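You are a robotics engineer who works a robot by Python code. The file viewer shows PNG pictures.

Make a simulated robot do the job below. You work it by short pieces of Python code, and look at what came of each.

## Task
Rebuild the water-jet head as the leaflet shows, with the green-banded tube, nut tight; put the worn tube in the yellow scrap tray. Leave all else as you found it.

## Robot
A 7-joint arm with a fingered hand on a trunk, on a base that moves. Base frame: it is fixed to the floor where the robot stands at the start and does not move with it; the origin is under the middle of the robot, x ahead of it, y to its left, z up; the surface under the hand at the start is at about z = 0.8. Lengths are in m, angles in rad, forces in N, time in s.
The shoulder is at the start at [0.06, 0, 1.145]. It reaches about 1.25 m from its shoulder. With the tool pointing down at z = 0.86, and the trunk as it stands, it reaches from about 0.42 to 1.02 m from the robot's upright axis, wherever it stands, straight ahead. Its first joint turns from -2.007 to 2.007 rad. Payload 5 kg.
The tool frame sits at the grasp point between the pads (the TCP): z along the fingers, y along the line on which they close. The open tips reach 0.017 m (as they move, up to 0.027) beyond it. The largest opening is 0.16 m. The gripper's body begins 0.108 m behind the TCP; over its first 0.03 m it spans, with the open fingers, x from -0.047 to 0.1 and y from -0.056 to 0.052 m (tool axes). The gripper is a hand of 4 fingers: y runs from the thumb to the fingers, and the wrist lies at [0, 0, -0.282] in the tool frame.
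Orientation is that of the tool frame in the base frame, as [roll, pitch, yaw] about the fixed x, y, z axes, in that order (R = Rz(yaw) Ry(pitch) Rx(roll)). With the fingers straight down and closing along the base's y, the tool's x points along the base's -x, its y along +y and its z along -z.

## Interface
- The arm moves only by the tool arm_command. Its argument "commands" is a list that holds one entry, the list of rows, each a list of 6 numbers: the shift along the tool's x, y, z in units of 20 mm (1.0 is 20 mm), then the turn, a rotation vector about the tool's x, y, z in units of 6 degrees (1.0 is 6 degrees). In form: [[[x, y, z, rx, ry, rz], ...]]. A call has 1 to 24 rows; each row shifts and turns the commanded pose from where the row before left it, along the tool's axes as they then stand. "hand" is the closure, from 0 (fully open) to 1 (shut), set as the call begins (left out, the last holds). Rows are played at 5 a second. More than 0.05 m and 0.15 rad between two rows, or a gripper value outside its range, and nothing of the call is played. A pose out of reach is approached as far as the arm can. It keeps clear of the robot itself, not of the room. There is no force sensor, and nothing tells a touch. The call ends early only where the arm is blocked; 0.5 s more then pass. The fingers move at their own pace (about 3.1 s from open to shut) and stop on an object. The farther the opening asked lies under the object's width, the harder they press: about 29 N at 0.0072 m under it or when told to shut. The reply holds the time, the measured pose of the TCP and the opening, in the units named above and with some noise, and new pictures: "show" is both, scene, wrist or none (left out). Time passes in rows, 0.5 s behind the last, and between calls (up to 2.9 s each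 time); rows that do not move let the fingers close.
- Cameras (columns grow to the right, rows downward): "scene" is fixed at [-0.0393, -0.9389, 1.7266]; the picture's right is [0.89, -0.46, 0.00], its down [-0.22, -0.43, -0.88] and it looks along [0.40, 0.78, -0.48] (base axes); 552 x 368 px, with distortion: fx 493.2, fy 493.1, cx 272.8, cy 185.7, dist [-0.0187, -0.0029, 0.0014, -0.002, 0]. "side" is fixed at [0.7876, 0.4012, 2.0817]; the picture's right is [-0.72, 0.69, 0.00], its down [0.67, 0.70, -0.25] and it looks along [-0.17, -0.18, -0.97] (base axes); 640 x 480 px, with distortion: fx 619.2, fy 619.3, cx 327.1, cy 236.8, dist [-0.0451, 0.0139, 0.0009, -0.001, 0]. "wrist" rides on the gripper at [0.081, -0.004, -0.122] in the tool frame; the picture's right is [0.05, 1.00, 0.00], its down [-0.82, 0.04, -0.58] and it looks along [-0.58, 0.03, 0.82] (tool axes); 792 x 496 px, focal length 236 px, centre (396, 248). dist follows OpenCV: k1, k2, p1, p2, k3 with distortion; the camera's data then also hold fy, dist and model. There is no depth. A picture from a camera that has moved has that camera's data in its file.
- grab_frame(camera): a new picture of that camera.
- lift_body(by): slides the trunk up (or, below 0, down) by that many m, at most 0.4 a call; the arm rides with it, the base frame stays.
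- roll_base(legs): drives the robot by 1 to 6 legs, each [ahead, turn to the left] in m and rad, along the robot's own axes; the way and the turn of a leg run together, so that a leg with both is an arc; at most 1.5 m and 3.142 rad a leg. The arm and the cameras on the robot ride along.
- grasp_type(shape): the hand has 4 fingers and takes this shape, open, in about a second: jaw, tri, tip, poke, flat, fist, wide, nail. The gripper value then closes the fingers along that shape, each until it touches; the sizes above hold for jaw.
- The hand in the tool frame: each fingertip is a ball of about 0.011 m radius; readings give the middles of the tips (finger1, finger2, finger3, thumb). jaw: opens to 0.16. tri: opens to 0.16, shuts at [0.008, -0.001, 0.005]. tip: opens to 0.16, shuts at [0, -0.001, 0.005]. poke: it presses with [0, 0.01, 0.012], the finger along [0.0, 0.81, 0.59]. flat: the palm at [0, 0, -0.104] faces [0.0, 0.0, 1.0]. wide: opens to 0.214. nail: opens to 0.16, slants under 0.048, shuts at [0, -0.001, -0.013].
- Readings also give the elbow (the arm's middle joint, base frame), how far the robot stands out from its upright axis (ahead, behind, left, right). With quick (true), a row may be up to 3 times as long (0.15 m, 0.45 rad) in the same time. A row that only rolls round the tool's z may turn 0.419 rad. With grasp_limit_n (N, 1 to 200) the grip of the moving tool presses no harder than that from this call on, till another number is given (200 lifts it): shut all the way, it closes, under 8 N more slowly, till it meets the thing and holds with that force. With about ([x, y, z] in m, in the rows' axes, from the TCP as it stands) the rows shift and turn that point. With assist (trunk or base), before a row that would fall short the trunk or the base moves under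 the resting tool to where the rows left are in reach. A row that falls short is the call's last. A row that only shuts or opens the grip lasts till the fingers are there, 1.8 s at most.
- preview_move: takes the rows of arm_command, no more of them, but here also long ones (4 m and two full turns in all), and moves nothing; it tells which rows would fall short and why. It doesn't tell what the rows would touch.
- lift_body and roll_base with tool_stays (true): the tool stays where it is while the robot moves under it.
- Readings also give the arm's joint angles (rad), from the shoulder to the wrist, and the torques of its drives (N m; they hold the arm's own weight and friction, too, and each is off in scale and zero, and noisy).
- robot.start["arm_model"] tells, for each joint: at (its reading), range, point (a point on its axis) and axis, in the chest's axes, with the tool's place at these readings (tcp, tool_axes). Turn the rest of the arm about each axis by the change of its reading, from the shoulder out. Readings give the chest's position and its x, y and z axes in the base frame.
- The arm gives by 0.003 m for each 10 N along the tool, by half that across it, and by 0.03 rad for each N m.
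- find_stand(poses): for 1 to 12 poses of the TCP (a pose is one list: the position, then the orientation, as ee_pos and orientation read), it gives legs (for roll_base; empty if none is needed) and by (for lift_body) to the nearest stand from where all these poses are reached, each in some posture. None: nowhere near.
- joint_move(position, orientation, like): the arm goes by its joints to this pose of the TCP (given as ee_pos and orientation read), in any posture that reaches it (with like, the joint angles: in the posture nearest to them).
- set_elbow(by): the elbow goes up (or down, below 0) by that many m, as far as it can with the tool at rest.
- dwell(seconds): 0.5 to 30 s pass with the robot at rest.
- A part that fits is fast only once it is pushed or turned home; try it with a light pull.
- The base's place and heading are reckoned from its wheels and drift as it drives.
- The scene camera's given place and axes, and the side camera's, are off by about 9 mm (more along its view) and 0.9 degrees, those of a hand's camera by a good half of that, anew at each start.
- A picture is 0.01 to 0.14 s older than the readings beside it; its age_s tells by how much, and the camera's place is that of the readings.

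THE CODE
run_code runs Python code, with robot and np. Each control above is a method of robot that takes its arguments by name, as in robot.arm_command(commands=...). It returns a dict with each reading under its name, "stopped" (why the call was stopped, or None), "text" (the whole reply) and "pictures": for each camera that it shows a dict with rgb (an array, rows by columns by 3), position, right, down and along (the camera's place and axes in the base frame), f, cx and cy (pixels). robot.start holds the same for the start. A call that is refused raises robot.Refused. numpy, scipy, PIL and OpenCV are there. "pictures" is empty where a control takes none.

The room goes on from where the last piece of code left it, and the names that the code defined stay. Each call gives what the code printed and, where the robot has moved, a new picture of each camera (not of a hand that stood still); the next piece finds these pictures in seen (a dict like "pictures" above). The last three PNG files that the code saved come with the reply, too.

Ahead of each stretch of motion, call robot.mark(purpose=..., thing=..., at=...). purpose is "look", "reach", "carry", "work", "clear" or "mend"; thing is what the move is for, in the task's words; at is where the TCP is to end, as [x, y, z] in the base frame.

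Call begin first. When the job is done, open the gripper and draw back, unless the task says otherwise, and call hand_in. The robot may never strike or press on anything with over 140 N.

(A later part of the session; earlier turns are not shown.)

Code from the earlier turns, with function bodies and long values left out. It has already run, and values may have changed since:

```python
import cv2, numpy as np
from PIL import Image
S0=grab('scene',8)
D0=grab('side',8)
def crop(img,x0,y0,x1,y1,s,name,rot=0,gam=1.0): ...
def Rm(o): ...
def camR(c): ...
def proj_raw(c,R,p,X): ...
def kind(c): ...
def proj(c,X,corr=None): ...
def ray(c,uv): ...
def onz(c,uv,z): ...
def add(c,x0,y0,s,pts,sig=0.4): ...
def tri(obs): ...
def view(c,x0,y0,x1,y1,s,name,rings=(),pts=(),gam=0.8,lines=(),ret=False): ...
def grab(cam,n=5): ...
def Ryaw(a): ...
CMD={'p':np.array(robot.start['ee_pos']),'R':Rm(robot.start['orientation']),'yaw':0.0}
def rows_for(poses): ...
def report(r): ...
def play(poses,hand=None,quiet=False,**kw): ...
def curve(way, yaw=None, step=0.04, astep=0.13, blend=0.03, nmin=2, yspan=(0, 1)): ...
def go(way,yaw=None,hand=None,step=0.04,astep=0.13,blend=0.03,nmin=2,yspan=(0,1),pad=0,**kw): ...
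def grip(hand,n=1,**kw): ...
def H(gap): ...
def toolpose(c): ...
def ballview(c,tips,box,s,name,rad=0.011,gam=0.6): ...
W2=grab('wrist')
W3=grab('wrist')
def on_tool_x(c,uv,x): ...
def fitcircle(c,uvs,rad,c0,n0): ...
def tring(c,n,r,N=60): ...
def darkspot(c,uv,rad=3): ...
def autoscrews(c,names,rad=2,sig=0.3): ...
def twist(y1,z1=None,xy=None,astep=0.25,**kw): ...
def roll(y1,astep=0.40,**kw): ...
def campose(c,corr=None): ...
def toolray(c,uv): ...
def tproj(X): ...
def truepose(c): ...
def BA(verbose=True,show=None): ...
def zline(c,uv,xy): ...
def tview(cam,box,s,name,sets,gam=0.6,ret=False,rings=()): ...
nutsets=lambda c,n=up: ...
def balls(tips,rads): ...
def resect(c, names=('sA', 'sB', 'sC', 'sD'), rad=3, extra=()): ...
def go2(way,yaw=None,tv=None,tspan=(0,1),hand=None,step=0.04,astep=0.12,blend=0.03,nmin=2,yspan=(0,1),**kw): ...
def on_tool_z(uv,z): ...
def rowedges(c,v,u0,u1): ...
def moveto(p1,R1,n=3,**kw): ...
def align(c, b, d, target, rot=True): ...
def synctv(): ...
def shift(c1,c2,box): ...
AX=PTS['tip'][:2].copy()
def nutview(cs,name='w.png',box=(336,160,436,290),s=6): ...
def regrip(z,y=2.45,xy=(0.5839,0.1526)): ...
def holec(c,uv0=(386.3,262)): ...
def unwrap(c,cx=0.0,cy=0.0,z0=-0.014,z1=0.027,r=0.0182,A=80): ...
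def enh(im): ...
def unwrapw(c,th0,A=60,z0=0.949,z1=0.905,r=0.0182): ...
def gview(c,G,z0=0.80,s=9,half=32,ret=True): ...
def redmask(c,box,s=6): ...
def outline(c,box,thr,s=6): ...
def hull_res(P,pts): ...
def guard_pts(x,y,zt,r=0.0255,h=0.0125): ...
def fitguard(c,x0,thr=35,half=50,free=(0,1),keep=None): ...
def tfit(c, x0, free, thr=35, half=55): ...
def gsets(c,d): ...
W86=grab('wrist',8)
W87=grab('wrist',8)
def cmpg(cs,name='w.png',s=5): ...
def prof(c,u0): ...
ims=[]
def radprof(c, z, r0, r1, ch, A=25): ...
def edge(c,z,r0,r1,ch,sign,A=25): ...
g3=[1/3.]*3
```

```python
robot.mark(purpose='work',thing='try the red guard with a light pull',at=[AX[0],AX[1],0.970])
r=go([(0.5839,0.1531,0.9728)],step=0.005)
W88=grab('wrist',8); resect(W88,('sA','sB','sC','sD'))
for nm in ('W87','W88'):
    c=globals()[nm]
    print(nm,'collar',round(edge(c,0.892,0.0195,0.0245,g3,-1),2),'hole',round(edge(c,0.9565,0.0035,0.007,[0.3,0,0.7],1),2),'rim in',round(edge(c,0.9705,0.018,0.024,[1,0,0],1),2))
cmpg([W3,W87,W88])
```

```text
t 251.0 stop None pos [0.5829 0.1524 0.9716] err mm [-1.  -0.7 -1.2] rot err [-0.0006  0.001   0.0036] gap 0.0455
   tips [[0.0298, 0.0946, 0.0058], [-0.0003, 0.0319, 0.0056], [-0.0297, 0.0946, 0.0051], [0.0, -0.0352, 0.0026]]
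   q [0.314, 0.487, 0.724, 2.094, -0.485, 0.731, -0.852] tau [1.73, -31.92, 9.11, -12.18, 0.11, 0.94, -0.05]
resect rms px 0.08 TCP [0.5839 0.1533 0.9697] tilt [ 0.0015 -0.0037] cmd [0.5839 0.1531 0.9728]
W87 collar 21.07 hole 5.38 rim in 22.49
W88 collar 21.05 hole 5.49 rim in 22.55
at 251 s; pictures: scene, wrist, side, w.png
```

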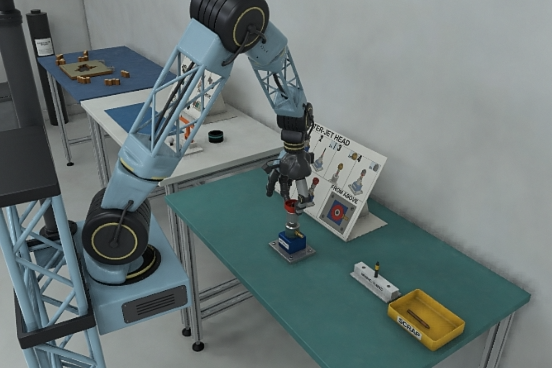

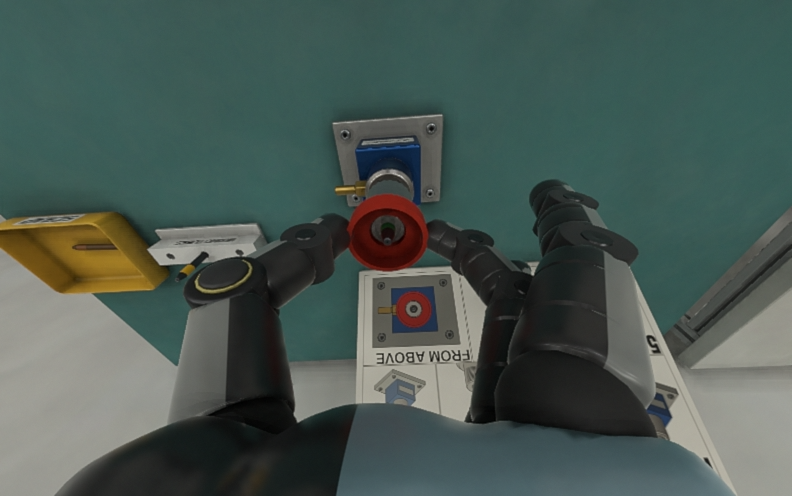

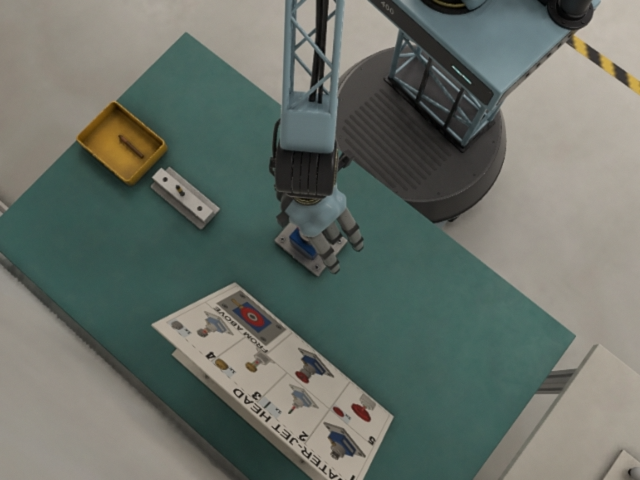

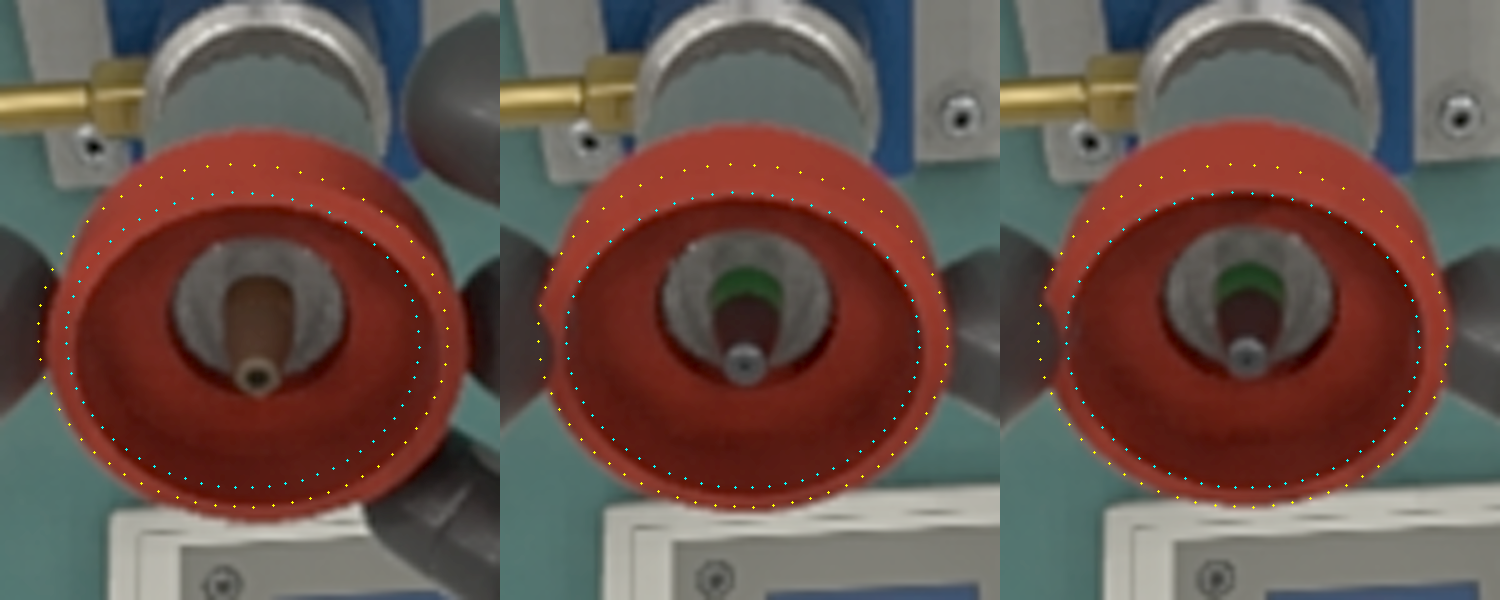

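```python
robot.mark(purpose='clear',thing='red guard, head rebuilt',at=[0.50,0.153,1.09])
p0=CMD['p'].copy()
poses,y1=curve([(0.584,0.153,1.06),(0.50,0.153,1.09)],None,0.035,0.12,0.04,2,(0,1))
poses=[(p0,CMD['R'].copy())]*3+poses+[poses[-1]]*2
r=play(poses,0.0)
W89=grab('wrist',8); S=grab('scene',8); D=grab('side',8)
a=view(S0,225,150,485,360,3,'',ret=True); b=view(S,225,150,485,360,3,'',ret=True)
Image.fromarray(np.hstack([a,b])).save('s.png')
a=view(D0,60,80,440,480,2,'',ret=True); b=view(D,60,80,440,480,2,'',ret=True)
Image.fromarray(np.hstack([a,b])).save('d.png')
view(W89,60,120,560,420,3,'w.png',gam=0.7)
```

```text
t 256.0 stop None pos [0.4992 0.1522 1.0896] err mm [-0.8 -0.8 -0.4] rot err [-0.0016 -0.001   0.0036] gap 0.1593
   tips [[0.0302, 0.1234, -0.0156], [-0.0007, 0.0913, 0.0055], [-0.031, 0.1239, -0.0146], [0.0005, -0.0938, 0.0042]]
   q [0.532, 0.14, 0.929, 2.19, -0.15, 0.873, -1.087] tau [-0.27, -15.27, 3.44, -14.66, 0.14, -0.12, 0.03]
at 256 s; pictures: scene, wrist, side, s.png, d.png, w.png
```

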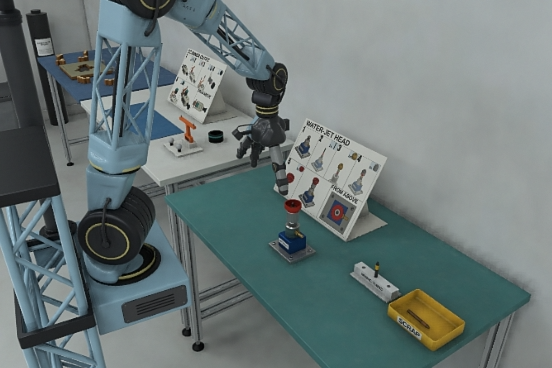

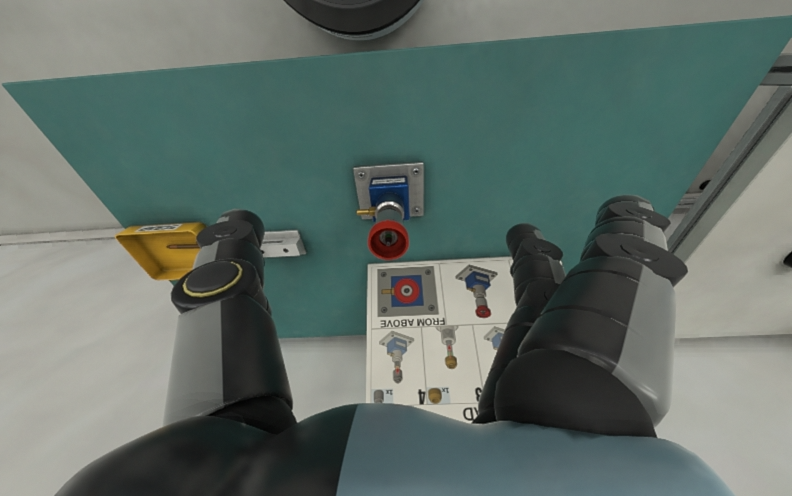

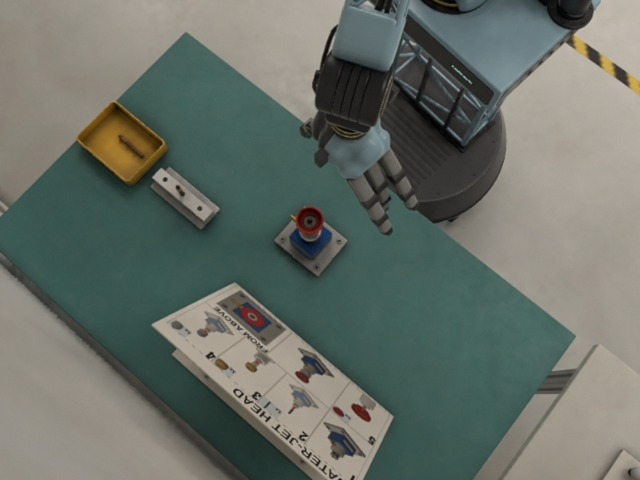

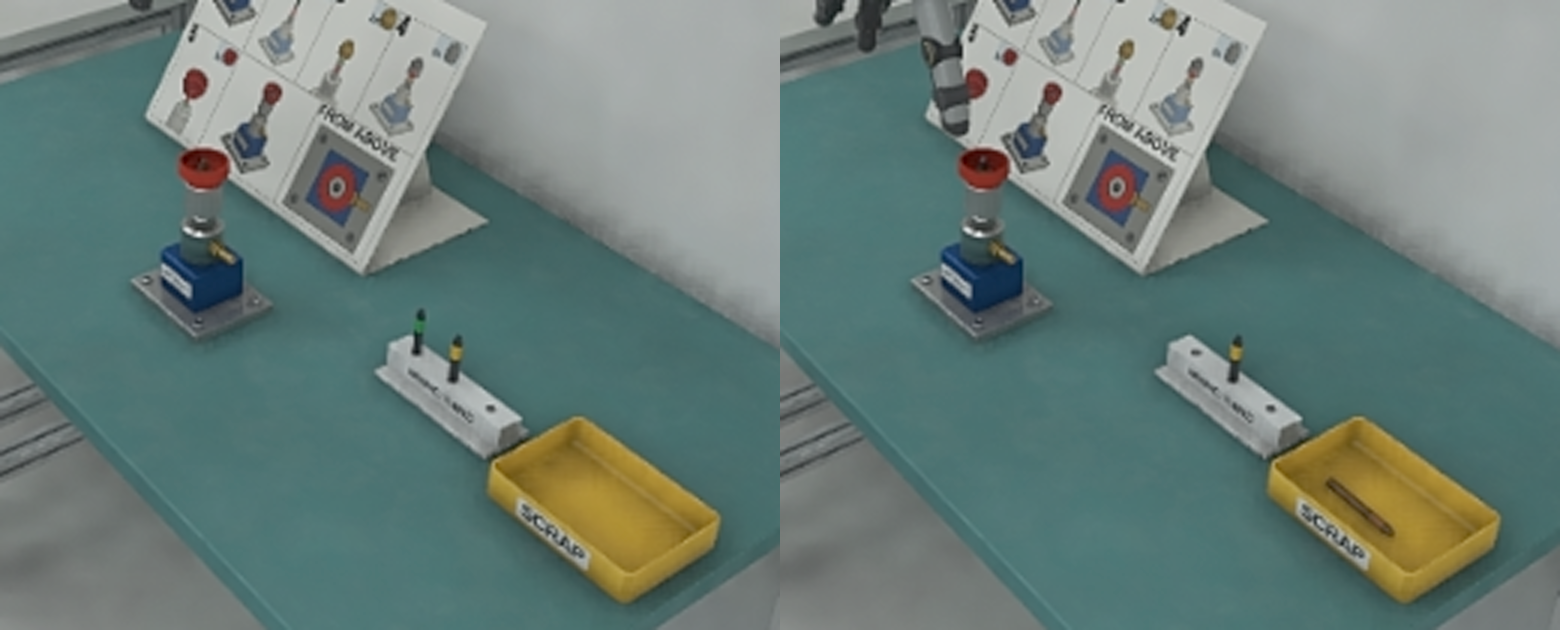

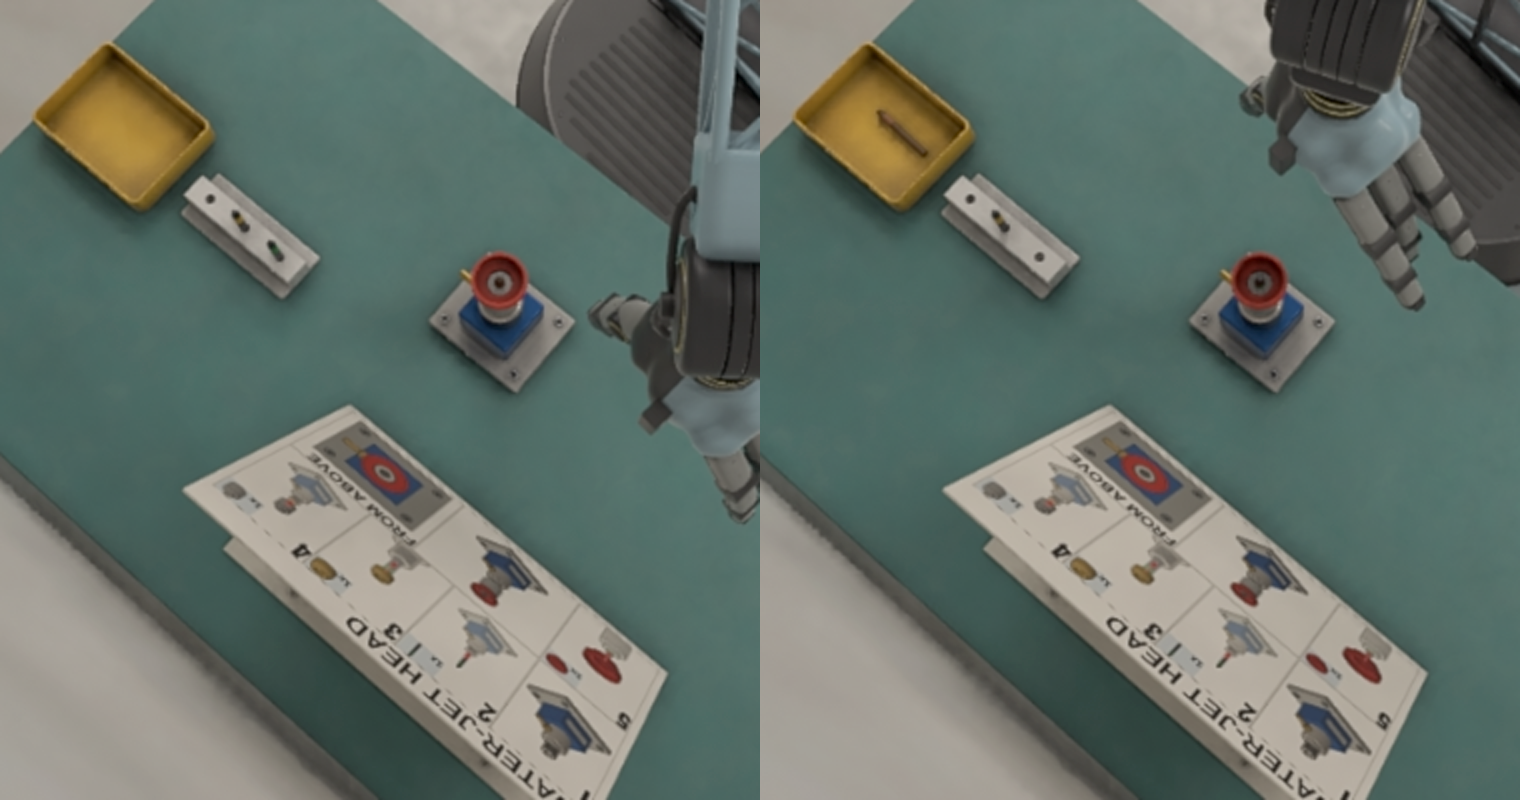

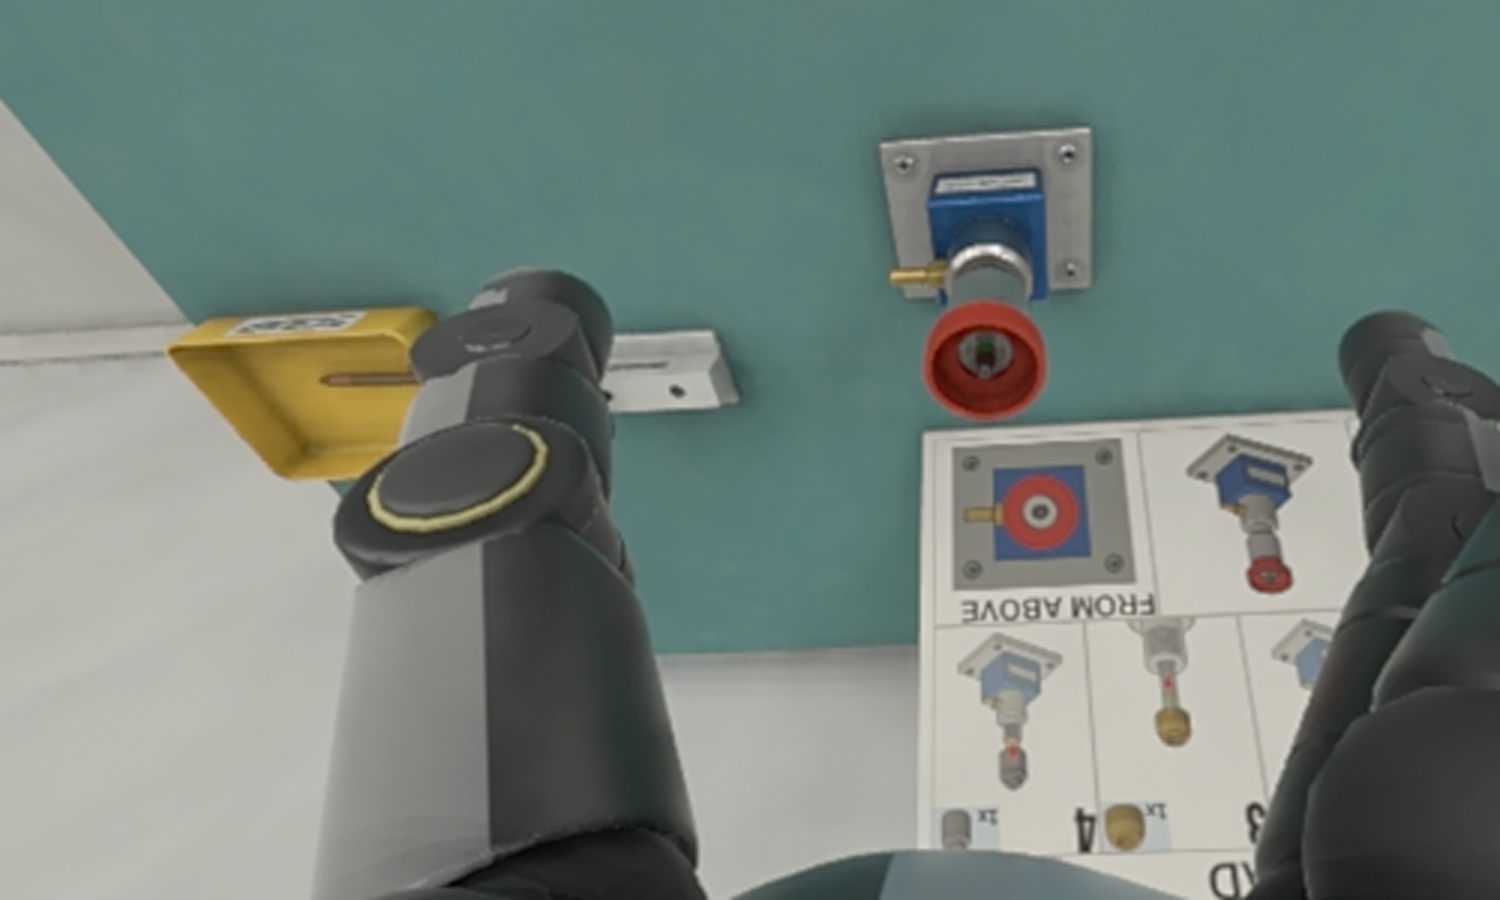

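```python
S=grab('scene',16)
a=view(S0,272,192,314,268,12,'',ret=True); b=view(S,272,192,314,268,12,'',ret=True)
Image.fromarray(np.hstack([a,b])).save('s.png')
print('guard shift px',shift(S0,S,(282,197,304,216)),'body',shift(S0,S,(275,228,310,256)))
```

```text
guard shift px (array([-0.02,  0.09], dtype=float32), 0.995) body (array([-0.03, -0.03], dtype=float32), 0.999)
at 256 s; pictures: s.png
```

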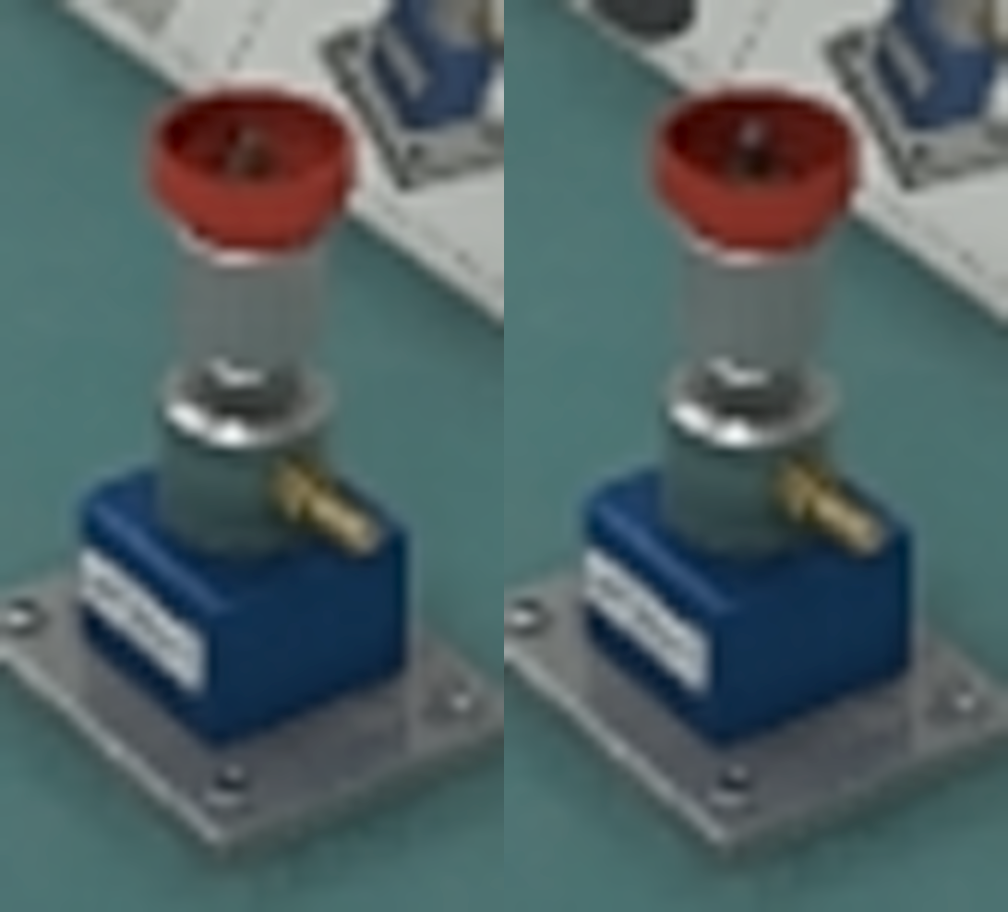

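Request:
hand_in()

```text
Handed in.
```

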